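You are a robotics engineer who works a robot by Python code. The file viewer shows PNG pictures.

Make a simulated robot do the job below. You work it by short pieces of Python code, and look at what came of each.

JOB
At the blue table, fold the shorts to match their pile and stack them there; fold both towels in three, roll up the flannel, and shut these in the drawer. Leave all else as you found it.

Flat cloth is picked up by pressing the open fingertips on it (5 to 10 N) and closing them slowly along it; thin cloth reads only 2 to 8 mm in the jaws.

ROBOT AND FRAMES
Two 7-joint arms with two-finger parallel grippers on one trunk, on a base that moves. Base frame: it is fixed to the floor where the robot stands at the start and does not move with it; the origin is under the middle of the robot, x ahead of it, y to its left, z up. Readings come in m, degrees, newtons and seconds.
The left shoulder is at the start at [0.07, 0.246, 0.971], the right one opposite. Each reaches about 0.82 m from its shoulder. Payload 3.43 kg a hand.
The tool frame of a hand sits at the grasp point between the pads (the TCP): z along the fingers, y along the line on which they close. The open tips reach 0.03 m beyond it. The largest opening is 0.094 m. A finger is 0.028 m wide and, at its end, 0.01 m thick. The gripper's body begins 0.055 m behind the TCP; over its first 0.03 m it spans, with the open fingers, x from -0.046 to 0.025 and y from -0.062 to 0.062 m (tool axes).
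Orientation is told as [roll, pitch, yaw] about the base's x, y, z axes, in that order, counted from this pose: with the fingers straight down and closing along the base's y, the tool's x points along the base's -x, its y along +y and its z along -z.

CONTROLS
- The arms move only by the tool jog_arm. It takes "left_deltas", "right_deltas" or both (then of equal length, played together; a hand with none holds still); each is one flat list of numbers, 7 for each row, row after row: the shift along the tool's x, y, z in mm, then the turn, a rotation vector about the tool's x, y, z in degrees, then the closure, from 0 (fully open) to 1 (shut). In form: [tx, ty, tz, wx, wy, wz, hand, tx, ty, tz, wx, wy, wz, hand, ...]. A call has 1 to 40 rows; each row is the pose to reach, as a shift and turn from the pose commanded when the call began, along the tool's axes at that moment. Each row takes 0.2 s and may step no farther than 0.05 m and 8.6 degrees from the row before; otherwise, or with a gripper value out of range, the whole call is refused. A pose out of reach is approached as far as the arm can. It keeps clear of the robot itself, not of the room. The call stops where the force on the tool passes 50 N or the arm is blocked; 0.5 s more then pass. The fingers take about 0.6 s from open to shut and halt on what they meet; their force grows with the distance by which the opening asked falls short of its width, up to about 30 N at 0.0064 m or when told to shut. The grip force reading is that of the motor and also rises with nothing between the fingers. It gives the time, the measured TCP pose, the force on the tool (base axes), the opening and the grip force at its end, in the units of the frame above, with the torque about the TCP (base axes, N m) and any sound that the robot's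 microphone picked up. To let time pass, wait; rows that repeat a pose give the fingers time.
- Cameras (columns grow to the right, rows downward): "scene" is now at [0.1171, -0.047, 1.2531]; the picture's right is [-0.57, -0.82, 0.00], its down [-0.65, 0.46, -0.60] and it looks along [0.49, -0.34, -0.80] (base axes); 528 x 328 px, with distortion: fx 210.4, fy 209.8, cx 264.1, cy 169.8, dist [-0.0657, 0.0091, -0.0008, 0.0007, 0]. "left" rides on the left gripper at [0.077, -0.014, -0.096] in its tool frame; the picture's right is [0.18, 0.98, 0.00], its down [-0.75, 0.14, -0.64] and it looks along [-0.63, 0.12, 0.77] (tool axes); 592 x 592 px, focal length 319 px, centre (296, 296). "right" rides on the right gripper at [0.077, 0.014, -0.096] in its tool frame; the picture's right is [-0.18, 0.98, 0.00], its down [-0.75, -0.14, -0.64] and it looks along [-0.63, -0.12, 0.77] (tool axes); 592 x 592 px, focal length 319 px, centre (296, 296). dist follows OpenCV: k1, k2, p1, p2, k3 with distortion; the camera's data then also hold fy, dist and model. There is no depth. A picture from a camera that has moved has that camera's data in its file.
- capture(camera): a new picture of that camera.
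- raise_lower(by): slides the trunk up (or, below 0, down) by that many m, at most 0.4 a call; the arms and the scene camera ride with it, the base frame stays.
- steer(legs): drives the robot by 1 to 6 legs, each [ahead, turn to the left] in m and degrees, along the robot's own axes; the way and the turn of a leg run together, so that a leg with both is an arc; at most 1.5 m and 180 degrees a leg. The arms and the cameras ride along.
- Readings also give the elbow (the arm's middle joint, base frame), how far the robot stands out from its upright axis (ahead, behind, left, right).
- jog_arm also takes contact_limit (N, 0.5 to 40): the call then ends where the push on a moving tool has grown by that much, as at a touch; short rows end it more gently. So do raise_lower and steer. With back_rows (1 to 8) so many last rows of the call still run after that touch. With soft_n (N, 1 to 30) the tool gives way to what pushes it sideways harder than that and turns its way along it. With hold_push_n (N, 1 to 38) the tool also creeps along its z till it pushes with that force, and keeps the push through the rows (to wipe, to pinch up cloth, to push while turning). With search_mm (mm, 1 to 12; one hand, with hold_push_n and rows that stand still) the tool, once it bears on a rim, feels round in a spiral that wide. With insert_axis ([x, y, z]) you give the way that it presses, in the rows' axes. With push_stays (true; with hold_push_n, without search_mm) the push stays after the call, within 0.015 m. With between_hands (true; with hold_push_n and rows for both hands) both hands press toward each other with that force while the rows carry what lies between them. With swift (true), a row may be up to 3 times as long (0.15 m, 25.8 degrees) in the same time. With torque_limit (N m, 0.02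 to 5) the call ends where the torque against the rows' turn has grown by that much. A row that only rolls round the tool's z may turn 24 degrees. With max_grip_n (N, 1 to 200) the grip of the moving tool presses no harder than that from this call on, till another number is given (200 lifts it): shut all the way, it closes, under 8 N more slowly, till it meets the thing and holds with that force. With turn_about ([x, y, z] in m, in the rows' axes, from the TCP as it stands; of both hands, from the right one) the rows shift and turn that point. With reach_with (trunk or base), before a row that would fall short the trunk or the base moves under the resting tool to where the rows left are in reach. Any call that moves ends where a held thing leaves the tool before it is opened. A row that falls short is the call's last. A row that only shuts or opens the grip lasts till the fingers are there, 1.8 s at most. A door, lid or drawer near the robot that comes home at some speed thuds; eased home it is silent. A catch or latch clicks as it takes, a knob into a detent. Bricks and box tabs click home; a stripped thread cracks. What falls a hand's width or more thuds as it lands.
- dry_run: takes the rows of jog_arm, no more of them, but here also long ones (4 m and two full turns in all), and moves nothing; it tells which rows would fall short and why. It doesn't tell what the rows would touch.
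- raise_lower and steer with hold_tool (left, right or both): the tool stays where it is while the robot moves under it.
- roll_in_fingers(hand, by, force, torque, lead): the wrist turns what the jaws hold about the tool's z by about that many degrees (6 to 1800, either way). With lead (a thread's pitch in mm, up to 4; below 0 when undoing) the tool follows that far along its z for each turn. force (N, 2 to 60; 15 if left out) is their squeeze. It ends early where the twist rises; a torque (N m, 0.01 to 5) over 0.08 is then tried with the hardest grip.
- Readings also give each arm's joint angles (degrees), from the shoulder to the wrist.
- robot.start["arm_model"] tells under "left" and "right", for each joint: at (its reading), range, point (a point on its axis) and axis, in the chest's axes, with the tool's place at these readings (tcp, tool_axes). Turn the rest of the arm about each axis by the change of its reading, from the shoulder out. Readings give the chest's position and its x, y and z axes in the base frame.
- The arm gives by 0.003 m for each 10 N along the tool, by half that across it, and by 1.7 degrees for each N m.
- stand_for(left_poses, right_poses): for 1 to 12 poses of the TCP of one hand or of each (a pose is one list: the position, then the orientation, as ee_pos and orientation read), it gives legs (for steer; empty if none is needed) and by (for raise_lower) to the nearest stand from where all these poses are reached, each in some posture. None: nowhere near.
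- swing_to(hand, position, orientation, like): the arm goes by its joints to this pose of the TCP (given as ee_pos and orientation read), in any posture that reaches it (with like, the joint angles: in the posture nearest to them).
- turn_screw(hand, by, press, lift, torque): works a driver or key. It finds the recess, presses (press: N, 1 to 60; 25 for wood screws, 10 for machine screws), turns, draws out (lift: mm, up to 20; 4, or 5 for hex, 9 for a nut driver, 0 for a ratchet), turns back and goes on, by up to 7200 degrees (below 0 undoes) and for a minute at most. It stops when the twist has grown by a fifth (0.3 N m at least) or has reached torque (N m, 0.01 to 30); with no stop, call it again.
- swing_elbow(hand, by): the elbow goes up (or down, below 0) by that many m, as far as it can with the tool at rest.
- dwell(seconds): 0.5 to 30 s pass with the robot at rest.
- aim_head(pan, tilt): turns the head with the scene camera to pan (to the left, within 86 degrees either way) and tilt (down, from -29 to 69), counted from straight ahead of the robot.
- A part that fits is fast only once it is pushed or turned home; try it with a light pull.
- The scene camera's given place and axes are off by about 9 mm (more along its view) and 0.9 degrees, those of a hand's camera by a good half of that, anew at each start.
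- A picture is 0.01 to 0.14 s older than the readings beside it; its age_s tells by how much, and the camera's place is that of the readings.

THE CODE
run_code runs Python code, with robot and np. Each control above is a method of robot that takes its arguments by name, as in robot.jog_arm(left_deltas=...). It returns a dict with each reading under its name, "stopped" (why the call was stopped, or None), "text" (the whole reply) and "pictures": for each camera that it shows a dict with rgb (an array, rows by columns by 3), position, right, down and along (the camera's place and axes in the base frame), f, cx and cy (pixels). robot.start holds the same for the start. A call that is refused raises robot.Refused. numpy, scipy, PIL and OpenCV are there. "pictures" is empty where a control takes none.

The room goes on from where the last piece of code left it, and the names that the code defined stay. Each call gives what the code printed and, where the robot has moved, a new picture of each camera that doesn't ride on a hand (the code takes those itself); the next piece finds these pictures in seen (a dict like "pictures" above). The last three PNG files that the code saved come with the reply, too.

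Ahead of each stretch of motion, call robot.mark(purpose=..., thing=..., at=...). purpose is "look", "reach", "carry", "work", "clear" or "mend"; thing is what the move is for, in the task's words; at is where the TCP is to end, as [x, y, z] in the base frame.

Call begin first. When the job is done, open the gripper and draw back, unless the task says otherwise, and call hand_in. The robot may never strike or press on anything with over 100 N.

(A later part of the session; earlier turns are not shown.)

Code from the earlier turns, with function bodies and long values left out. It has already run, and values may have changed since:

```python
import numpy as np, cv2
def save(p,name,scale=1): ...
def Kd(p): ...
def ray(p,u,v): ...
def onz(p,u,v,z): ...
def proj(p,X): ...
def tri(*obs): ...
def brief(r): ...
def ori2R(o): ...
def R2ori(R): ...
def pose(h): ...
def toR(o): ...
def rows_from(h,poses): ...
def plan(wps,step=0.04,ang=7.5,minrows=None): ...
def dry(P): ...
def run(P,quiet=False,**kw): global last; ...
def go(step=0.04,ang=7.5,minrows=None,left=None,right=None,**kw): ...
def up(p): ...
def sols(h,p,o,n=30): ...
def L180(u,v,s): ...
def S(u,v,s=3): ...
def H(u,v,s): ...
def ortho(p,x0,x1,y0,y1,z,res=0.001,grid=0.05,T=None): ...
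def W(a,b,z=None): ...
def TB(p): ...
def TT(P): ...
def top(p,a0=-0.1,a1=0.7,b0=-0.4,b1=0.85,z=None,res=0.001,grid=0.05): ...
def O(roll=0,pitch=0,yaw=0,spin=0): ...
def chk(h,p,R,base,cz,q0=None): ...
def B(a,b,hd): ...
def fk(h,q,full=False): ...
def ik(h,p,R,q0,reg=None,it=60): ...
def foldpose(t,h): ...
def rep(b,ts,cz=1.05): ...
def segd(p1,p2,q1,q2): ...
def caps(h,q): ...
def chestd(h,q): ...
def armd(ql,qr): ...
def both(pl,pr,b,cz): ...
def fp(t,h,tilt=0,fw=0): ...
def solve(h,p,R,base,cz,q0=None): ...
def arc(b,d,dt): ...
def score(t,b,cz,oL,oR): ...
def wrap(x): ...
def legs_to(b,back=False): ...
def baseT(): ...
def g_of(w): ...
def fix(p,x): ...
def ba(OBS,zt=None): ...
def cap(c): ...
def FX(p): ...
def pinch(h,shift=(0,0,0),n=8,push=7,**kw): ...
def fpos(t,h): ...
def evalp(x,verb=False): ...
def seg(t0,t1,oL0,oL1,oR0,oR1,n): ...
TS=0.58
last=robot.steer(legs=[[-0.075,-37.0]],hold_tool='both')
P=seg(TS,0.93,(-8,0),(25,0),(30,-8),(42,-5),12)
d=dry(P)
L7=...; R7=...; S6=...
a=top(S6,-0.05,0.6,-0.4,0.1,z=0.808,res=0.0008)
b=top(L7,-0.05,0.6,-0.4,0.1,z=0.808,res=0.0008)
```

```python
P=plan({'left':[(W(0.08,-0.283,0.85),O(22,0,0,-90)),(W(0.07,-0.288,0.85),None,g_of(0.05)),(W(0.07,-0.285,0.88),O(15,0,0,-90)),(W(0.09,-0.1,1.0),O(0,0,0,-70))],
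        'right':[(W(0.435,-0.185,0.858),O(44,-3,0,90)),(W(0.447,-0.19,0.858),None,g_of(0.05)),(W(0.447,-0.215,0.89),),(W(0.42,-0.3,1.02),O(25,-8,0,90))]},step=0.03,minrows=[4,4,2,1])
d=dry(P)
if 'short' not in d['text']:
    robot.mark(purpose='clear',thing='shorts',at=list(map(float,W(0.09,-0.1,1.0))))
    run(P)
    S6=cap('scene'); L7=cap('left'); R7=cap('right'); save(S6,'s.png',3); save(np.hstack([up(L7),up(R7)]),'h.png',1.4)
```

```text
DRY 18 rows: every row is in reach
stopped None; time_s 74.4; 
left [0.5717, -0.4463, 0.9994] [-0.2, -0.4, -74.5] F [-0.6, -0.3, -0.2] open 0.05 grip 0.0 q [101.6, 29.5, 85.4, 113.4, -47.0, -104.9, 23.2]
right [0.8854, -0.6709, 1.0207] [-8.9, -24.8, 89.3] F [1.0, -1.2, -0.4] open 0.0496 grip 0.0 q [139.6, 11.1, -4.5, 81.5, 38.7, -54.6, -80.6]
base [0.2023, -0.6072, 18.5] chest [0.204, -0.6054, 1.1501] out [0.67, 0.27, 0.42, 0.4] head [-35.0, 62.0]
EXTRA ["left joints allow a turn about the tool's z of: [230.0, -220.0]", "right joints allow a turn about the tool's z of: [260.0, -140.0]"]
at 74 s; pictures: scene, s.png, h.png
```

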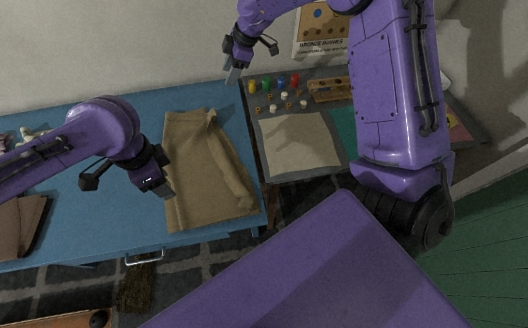

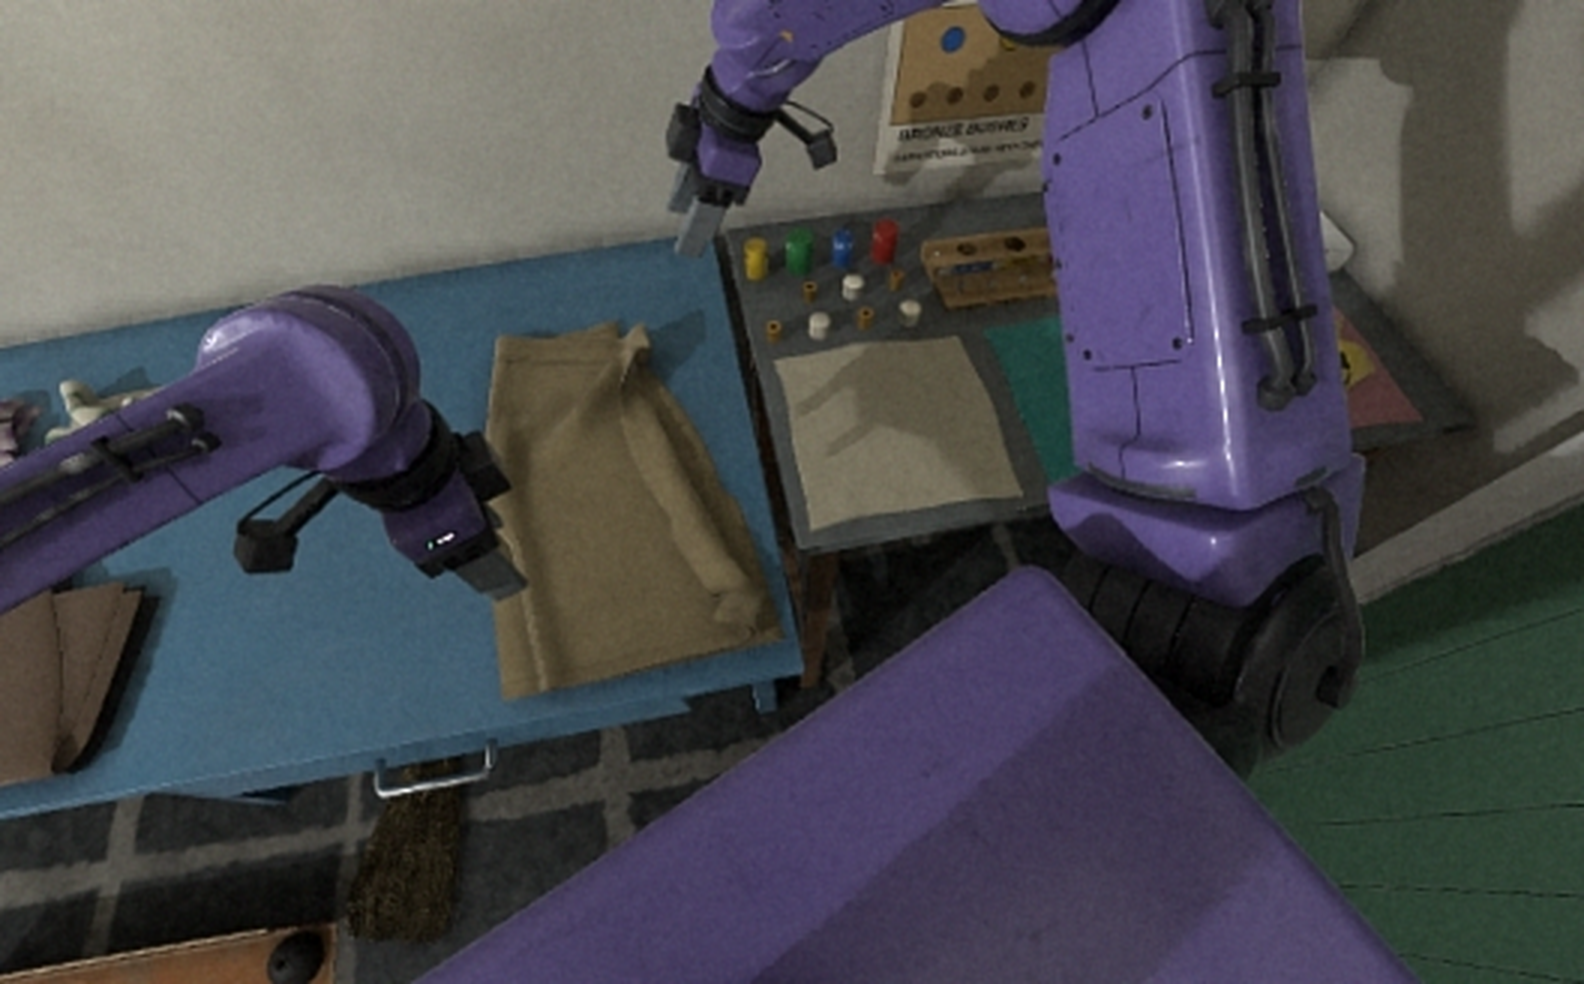

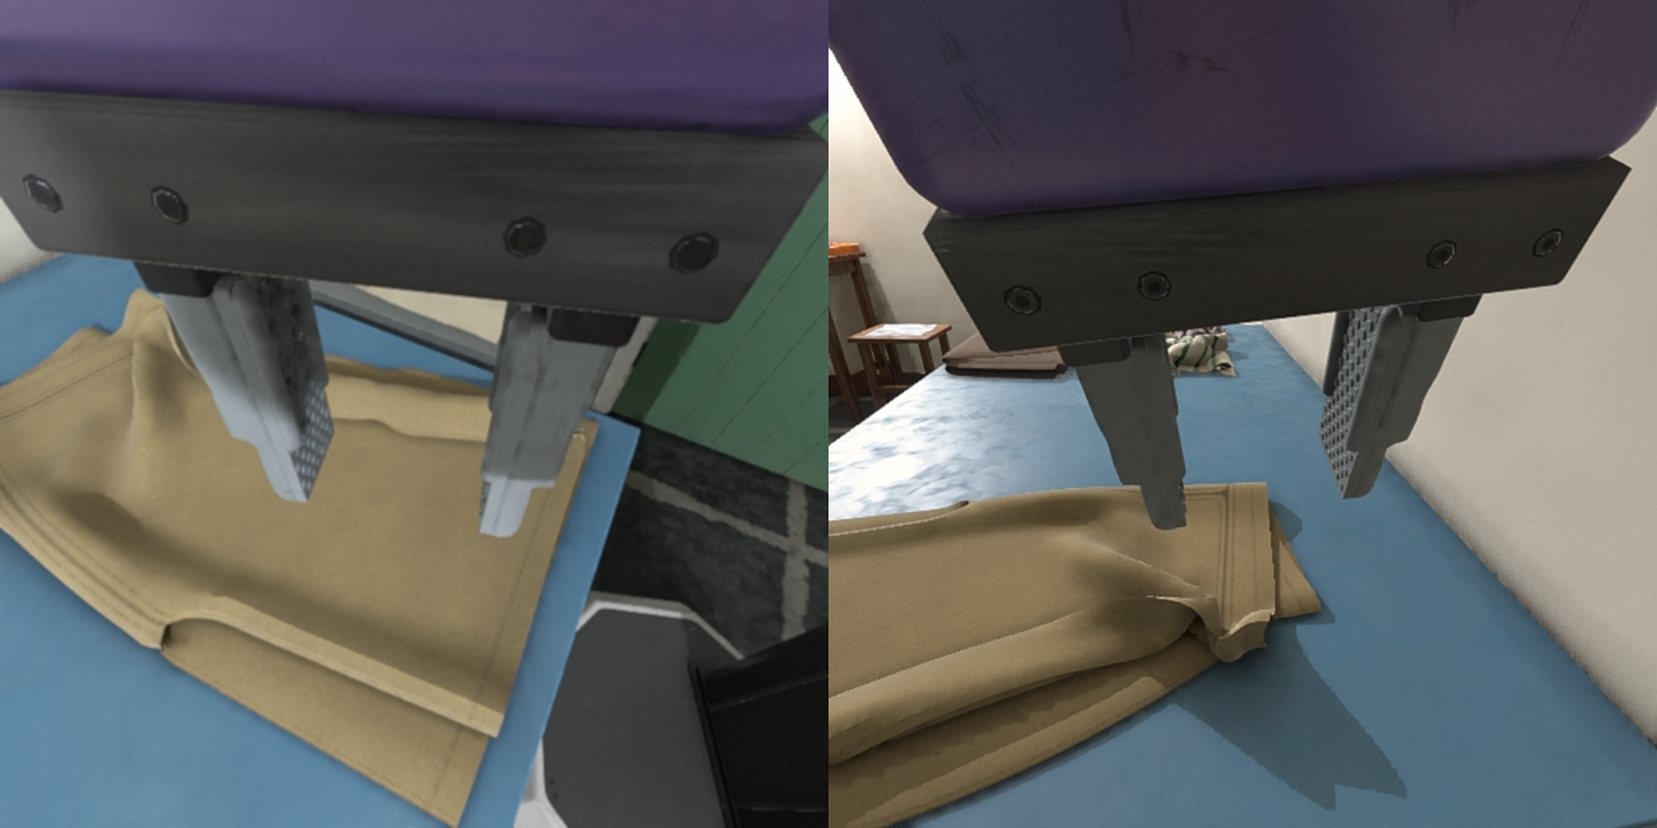

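```python
a=top(S6,-0.02,0.56,-0.37,0.05,z=0.812,res=0.0007); b=top(L7,-0.02,0.56,-0.37,0.05,z=0.812,res=0.0007); c=top(R7,-0.02,0.56,-0.37,0.05,z=0.812,res=0.0007)
save(np.hstack([a,b,c]),'t.png')
save(S6['rgb'][95:245,145:285],'s.png',7)
save(up(R7)[320:592,0:400],'r.png',3.5)
```

```text
at 74 s; pictures: t.png, s.png, r.png
```

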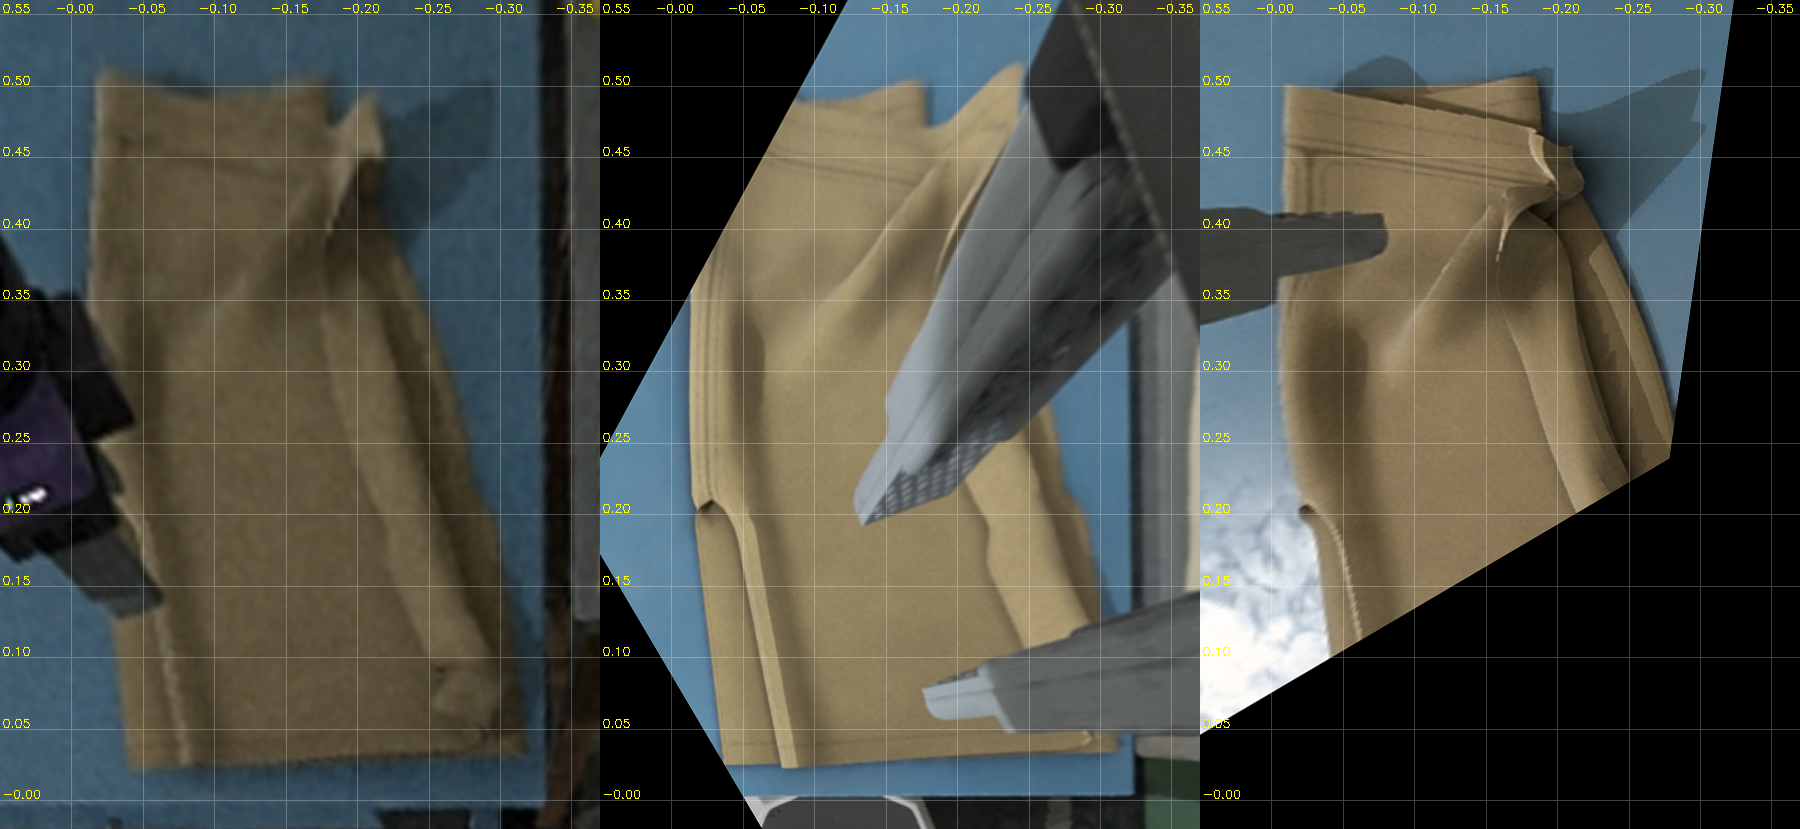

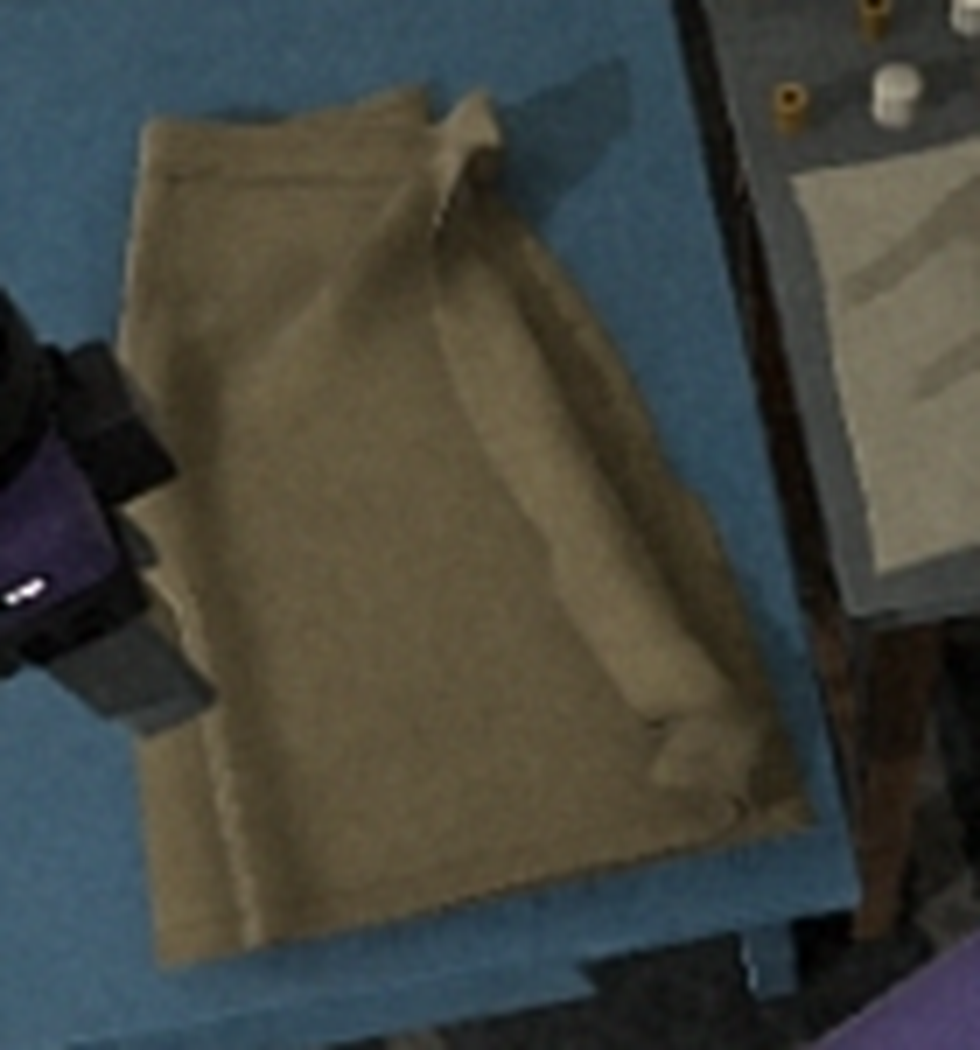

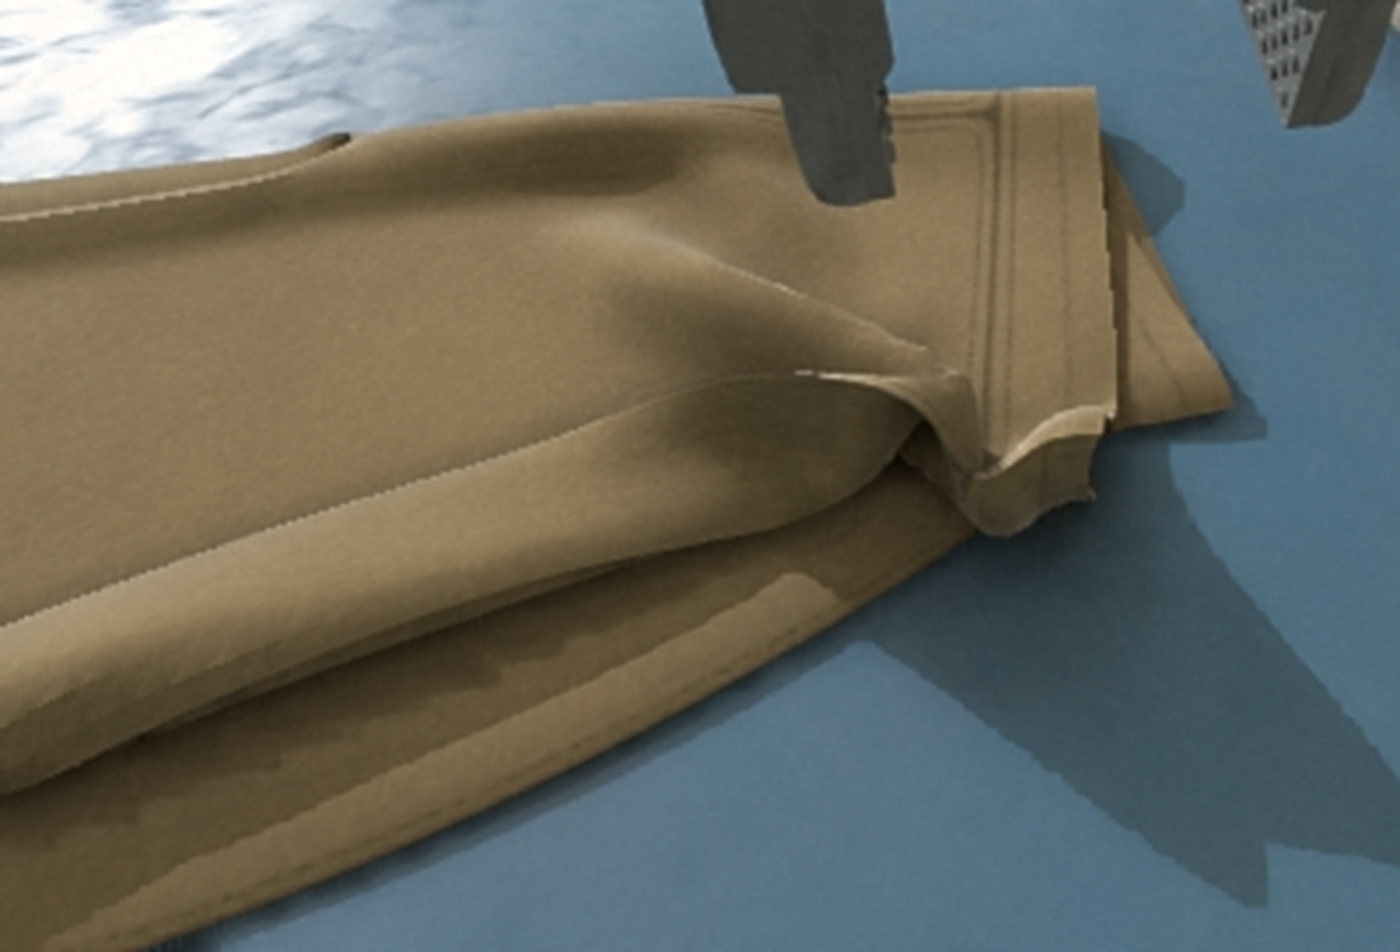

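```python
def Os(roll,pitch,yaw,spin):
    return O(roll,pitch,yaw,spin)
oL=O(-15,0,15,-90); oR=O(-5,0,17,90)
P=plan({'left':[(W(0.115,-0.185,0.885),oL,0.05),(W(0.115,-0.19,0.8435),),(W(0.125,-0.335,0.8425),),(W(0.125,-0.345,0.88),),(W(0.12,-0.06,1.0),O(0,0,0,-60))],
        'right':[(W(0.315,-0.12,0.885),oR,0.05),(W(0.315,-0.125,0.843),),(W(0.335,-0.275,0.841),),(W(0.34,-0.29,0.88),),(W(0.36,-0.24,0.99),O(10,0,0,90),g_of(0.06))]},step=[0.04,0.02,0.015,0.03,0.04])
d=dry(P)
if 'short' not in d['text']:
    robot.mark(purpose='work',thing='shorts',at=list(map(float,W(0.125,-0.335,0.8425))))
    run(P)
    S6=cap('scene'); L7=cap('left'); R7=cap('right'); save(S6['rgb'][95:245,145:285],'s.png',6); save(np.hstack([up(L7),up(R7)]),'h.png',1.4)
```

```text
DRY 31 rows: every row is in reach
stopped None; time_s 81.2; 
left [0.6053, -0.4085, 1.0003] [-0.1, 0.0, -64.3] F [-0.2, -0.2, -0.4] open 0.0887 grip 0.1 q [99.1, 31.8, 86.9, 107.1, -47.2, -108.6, 27.0]
right [0.8309, -0.6063, 0.9898] [0.2, -9.9, 85.6] F [0.7, -0.1, -0.7] open 0.0598 grip 0.0 q [135.4, 10.6, 13.7, 81.5, 6.1, -60.8, -42.7]
base [0.2023, -0.6072, 18.5] chest [0.2042, -0.6053, 1.1508] out [0.64, 0.27, 0.44, 0.36] head [-35.0, 62.0]
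EXTRA ["left joints allow a turn about the tool's z of: [230.0, -220.0]", "right joints allow a turn about the tool's z of: [210.0, -170.0]"]
at 81 s; pictures: scene, s.png, h.png
```

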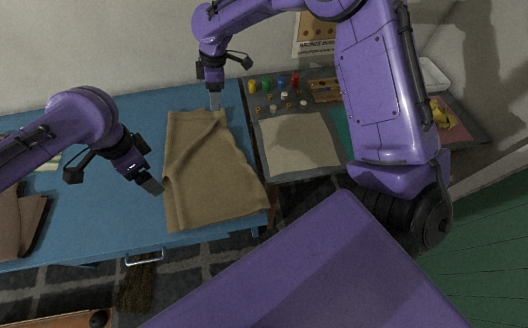

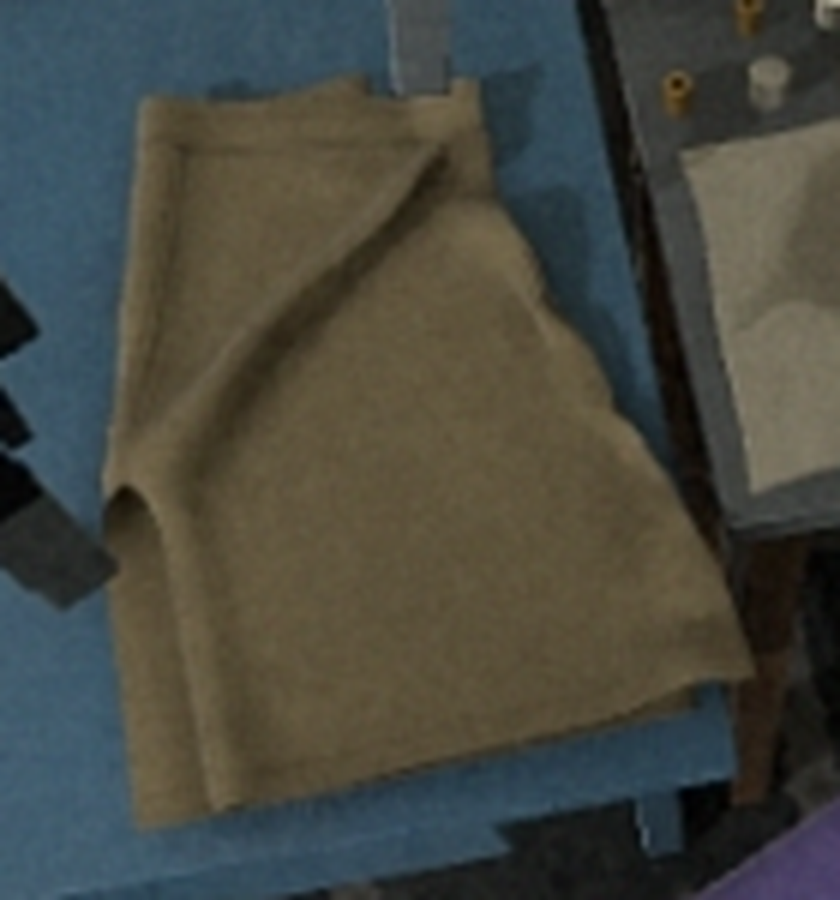

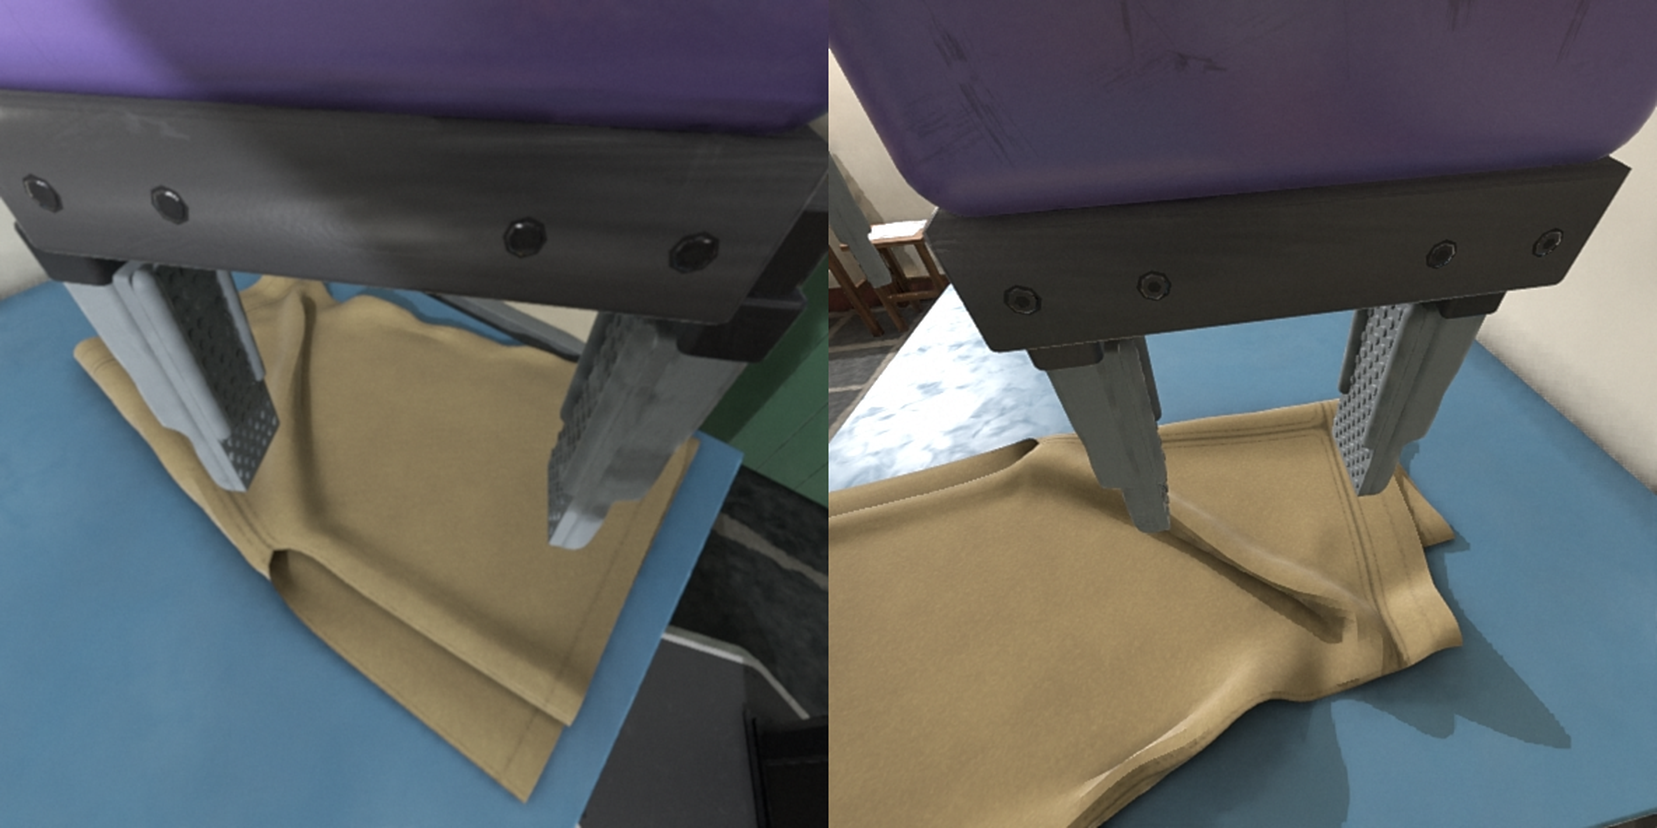

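```python
a=top(S6,-0.02,0.56,-0.39,0.03,z=0.808,res=0.0007); b=top(L7,-0.02,0.56,-0.39,0.03,z=0.808,res=0.0007); c=top(R7,-0.02,0.56,-0.39,0.03,z=0.808,res=0.0007)
save(np.hstack([a,b,c]),'t.png')
```

```text
at 81 s; pictures: t.png
```

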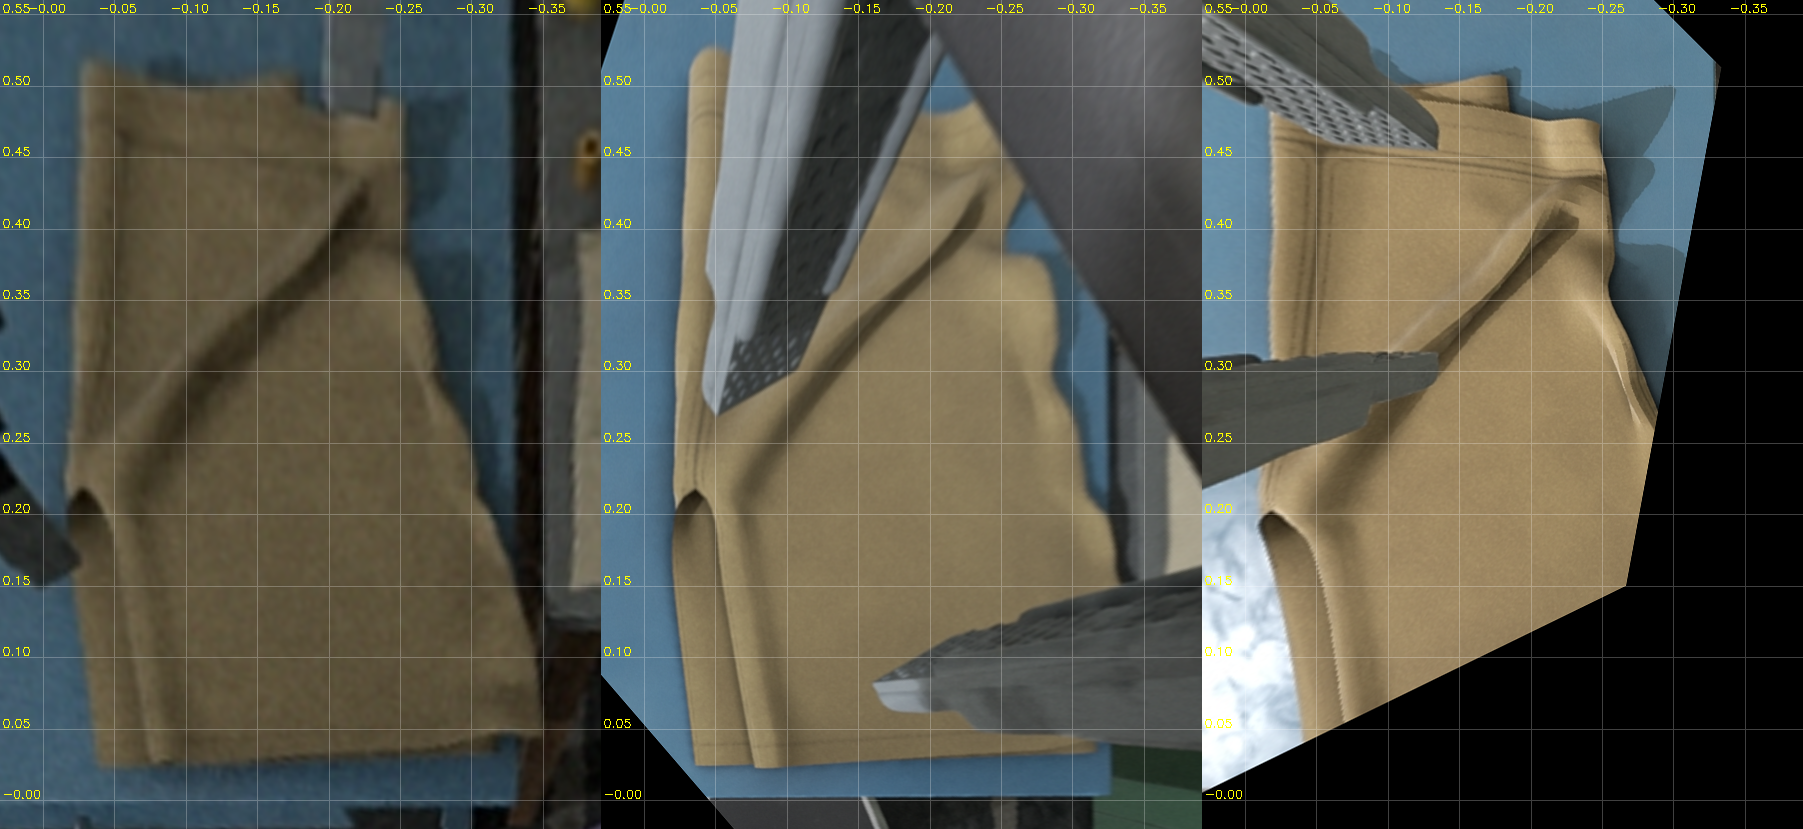

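```python
lg=legs_to(B(-0.22,0.025,-18)); print(lg)
robot.mark(purpose='mend',thing='shorts',at=list(map(float,W(0.46,-0.05,0.85))))
last=robot.steer(legs=lg); print(baseT())
last=robot.aim_head(pan=0,tilt=62); brief(last)
S6=cap('scene'); L7=cap('left'); R7=cap('right'); save(S6,'s.png',3); save(np.hstack([up(L7),up(R7)]),'h.png',1.4)
print(TB(last['left_ee_pos']),TB(last['right_ee_pos']))
```

```text
[[0.0, 58.68902122218532], [0.3168929580935309, 0.0], [0.0, -99.5890212221853]]
[ -0.2183   0.0264 -17.1   ]
stopped None; time_s 91.7; 
left [0.7063, -0.4038, 1.0001] [-0.1, 0.2, -104.2] F [-0.3, 0.0, -0.3] open 0.0887 grip 0.1 q [99.3, 31.7, 86.5, 107.0, -47.2, -108.4, 26.9]
right [0.7515, -0.7, 0.9895] [0.3, -9.9, 45.7] F [0.5, -0.5, 0.0] open 0.0598 grip 0.3 q [135.4, 10.7, 13.7, 81.5, 6.1, -60.8, -42.8]
base [0.2744, -0.2969, -21.4] chest [0.2722, -0.2964, 1.1508] out [0.64, 0.27, 0.43, 0.36] head [0.0, 62.0]
[ 0.2206 -0.047   1.0001] [ 0.2883 -0.3389  0.9895]
at 92 s; pictures: scene, s.png, h.png
```

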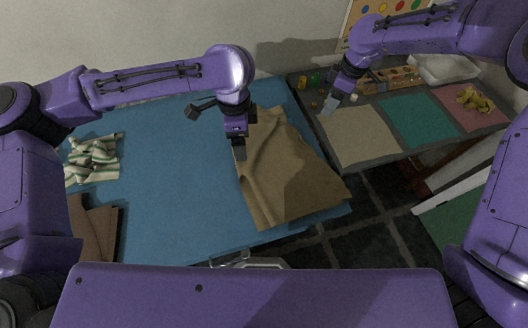

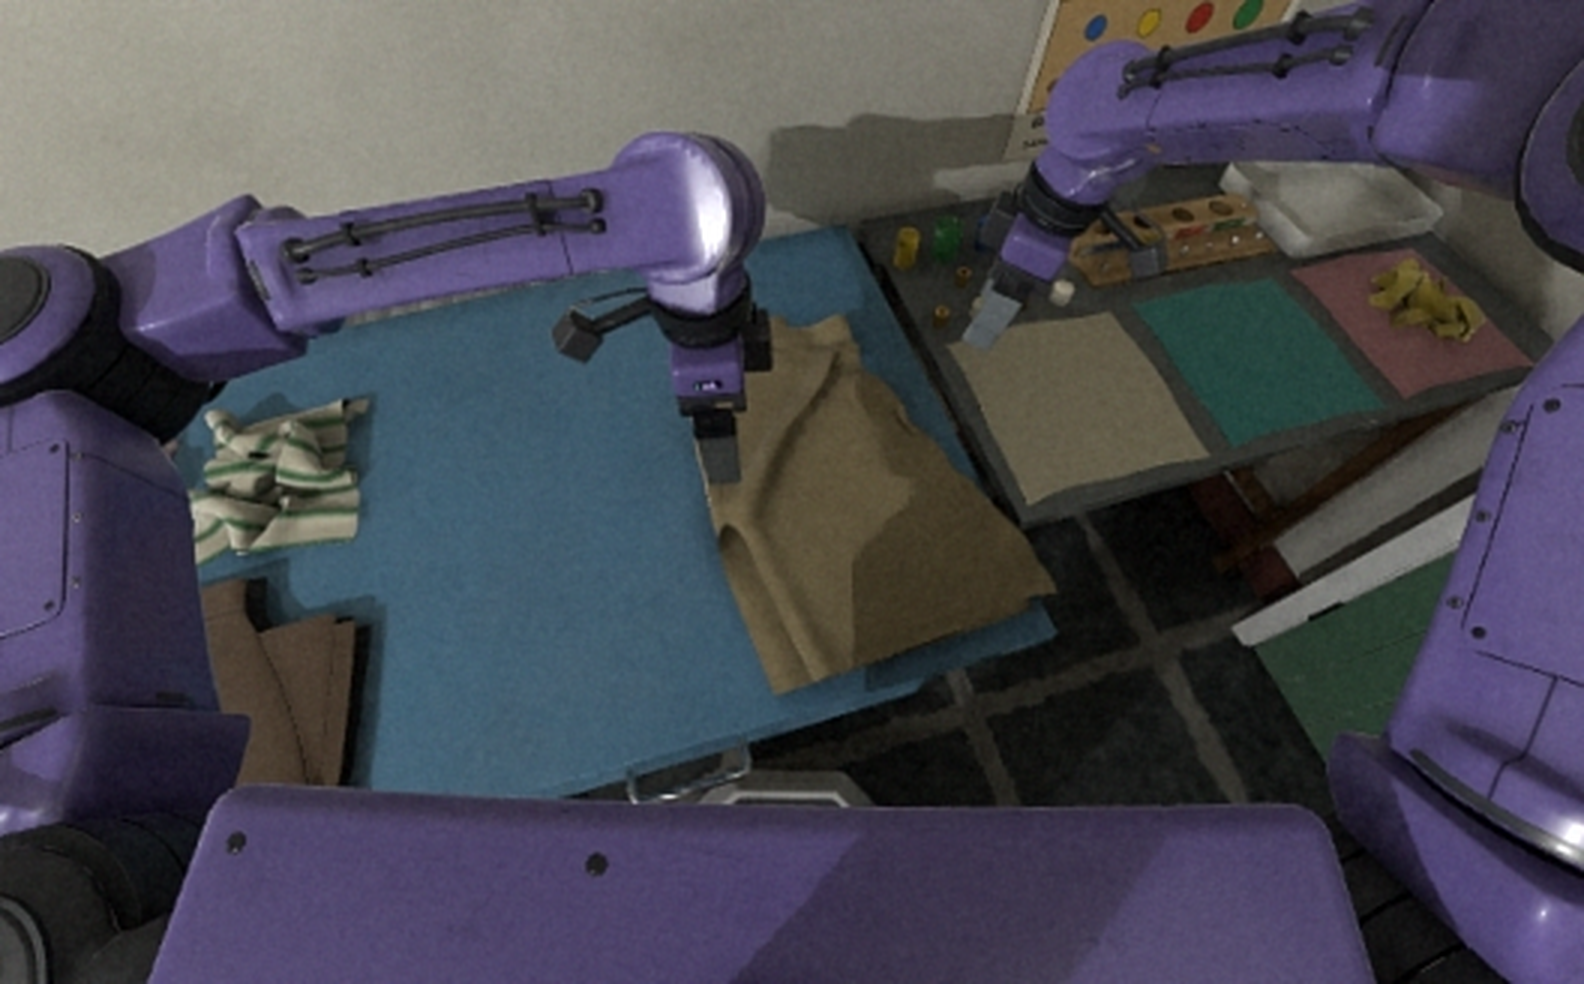

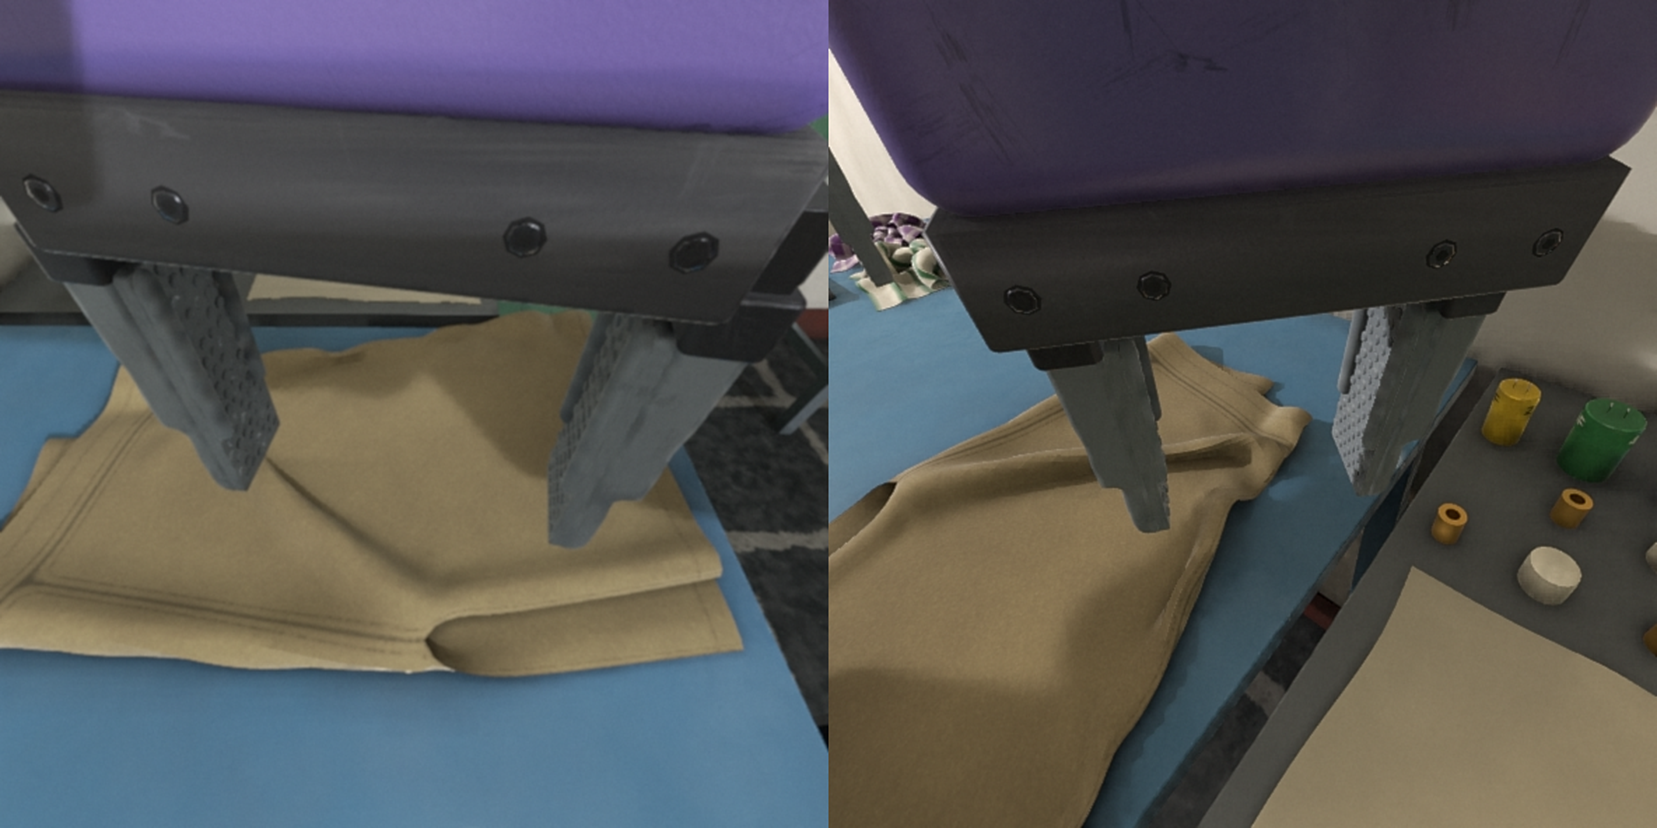

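```python
X,e=tri((L7,*H(33,578,1.4)),(R7,*H(1153-829,352,1.4))); print('junction',TB(X),e)
X,e=tri((L7,*H(721,575,1.4)),(S6,*S(816,680))); print('top leg inner hem',TB(X),e)
X,e=tri((L7,*H(426,637,1.4)),(R7,*H(895-829,483,1.4))); print('crotch',TB(X),e)
P=plan({'left':[(W(0.455,-0.05,0.90),O(0,-12,0,0),g_of(0.07)),(W(0.455,-0.05,0.84),)],'right':[(W(0.07,-0.085,0.90),O(0,0,8,0),g_of(0.06)),(W(0.07,-0.085,0.84),)]}); d=dry(P)
if 'short' not in d['text']:
    go(left=[(W(0.455,-0.05,0.89),O(0,-12,0,0),g_of(0.07))],right=[(W(0.07,-0.085,0.89),O(0,0,8,0),g_of(0.06))])
    L8=cap('left'); R8=cap('right'); save(np.hstack([up(L8),up(R8)]),'h.png',1.4)
```

```text
junction [ 0.448  -0.0654  0.8273] [0.004136403220643964, 0.004136403220644242]
top leg inner hem [ 0.0241 -0.0783  0.8141] [0.0006529380740823976, 0.0006529380740825601]
crotch [ 0.2096 -0.0366  0.8233] [0.00040138983322373045, 0.0004013898332237809]
DRY 16 rows: every row is in reach
stopped None; time_s 95.5; 
left [0.9393, -0.4243, 0.8901] [0.1, -11.8, -4.2] F [0.4, 1.3, 0.0] open 0.0707 grip 0.1 q [90.4, 15.0, 74.1, 54.8, -66.5, -84.2, 83.0]
right [0.5535, -0.43, 0.8903] [-0.2, 0.0, 3.7] F [0.5, -0.6, -0.2] open 0.0598 grip 0.0 q [150.0, -14.9, 39.7, 126.4, -16.0, -26.6, 44.1]
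base [0.2744, -0.2969, -21.4] chest [0.2721, -0.2962, 1.151] out [0.7, 0.27, 0.37, 0.31] head [0.0, 62.0]
EXTRA ["left joints allow a turn about the tool's z of: [250.0, -90.0]", "right joints allow a turn about the tool's z of: [0.0, -270.0]"]
at 96 s; pictures: scene, h.png
```

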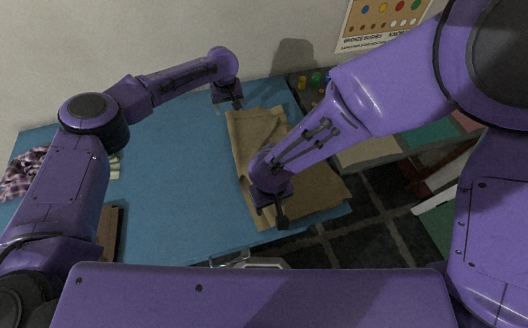

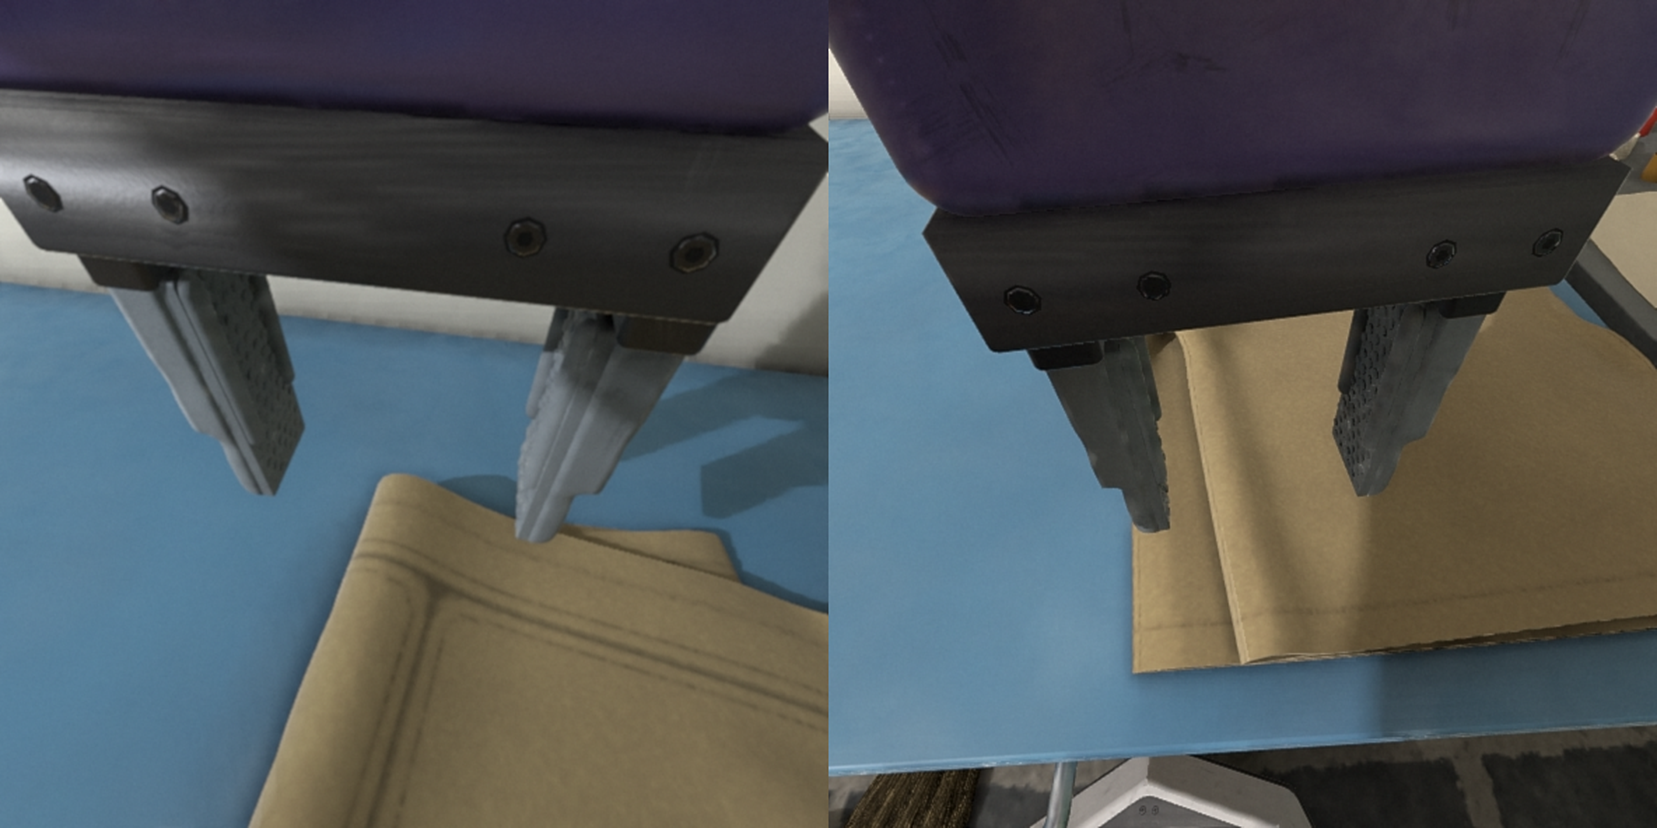

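```python
X,e=tri((L7,*H(33,578,1.4)),(L8,*H(433,592,1.4))); print('junction',TB(X),e)
X,e=tri((L7,*H(721,575,1.4)),(R8,*H(1241-829,661,1.4))); print('top leg inner hem',TB(X),e)
X,e=tri((L7,*H(742,650,1.4)),(R8,*H(1134-829,672,1.4))); print('bottom leg inner hem',TB(X),e)
X,e=tri((L7,*H(48,438,1.4)),(L8,*H(716,532,1.4))); print('bottom waist corner',TB(X),e)
print([TB(onz(L8,*H(u,v,1.4),0.815)) for u,v in [(380,480),(352,560),(290,720)]])
```

```text
junction [ 0.4414 -0.063   0.83  ] [0.0009075052866300379, 0.00090750528663018]
top leg inner hem [ 0.0246 -0.0774  0.8149] [8.770734530218457e-05, 8.770734530221439e-05]
bottom leg inner hem [ 0.0245 -0.0374  0.8048] [0.00048052710999290824, 0.0004805271099929773]
bottom waist corner [ 0.5069 -0.1792  0.8105] [0.00020474346828440465, 0.000204743468284628]
[array([ 0.5007, -0.0301,  0.815 ]), array([ 0.4577, -0.0297,  0.815 ]), array([ 0.4032, -0.0274,  0.815 ])]
at 96 s; pictures: none, as the robot has not moved
```

```python
P=plan({'left':[(W(0.45,-0.053,0.8455),),(W(0.45,-0.026,0.8455),None,1.0),()],
        'right':[(W(0.058,-0.081,0.865),None,g_of(0.036)),(W(0.058,-0.081,0.8385),),(W(0.058,-0.089,0.8385),None,1.0)]},step=0.015)
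PL=[(W(0.45,-0.053,z),O(0,-12,0,0),g_of(0.07)) for z in (0.878,0.866,0.855,0.848,0.8455,0.8455)]
PR=[(W(0.058,-0.081,z),O(0,0,8,0),g_of(0.036)) for z in (0.875,0.86,0.848,0.841,0.8385,0.8385)]
for k in range(1,9):
    u=k/8; PL.append((W(0.45,-0.053+0.027*u,0.8455),O(0,-12,0,0),g_of(0.07*(1-u)))); PR.append((W(0.058,-0.081-0.008*u,0.8385),O(0,0,8,0),g_of(0.036*(1-u))))
PL+=[PL[-1]]*2; PR+=[PR[-1]]*2
P={'left':PL,'right':PR}; d=dry(P)
if 'short' not in d['text']:
    run(P)
    S6=cap('scene'); L9=cap('left'); R9=cap('right'); save(np.hstack([up(L9),up(R9)]),'h.png',1.4)
```

```text
DRY 16 rows: every row is in reach
stopped None; time_s 99.7; 
left [0.9367, -0.4009, 0.8455] [-0.1, -12.1, -4.8] F [-0.3, 0.3, 0.2] open 0.0037 grip 30.0 q [87.0, 18.9, 72.3, 58.9, -71.4, -78.1, 81.7]
right [0.5404, -0.4323, 0.8388] [0.1, 0.1, 3.6] F [-0.2, 0.4, 0.8] open 0.0027 grip 4.8 q [128.6, -3.8, 41.3, 125.9, -64.2, -35.1, 85.7]
base [0.2744, -0.2969, -21.5] chest [0.2721, -0.2962, 1.1511] out [0.69, 0.27, 0.39, 0.31] head [0.0, 62.0]
EXTRA ['left_mean force: [-0.37, 0.26, 0.27]', 'right_mean force: [-0.28, 0.28, 0.96]', "left joints allow a turn about the tool's z of: [250.0, -90.0]", "right joints allow a turn about the tool's z of: [60.0, -270.0]"]
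at 100 s; pictures: scene, h.png
```

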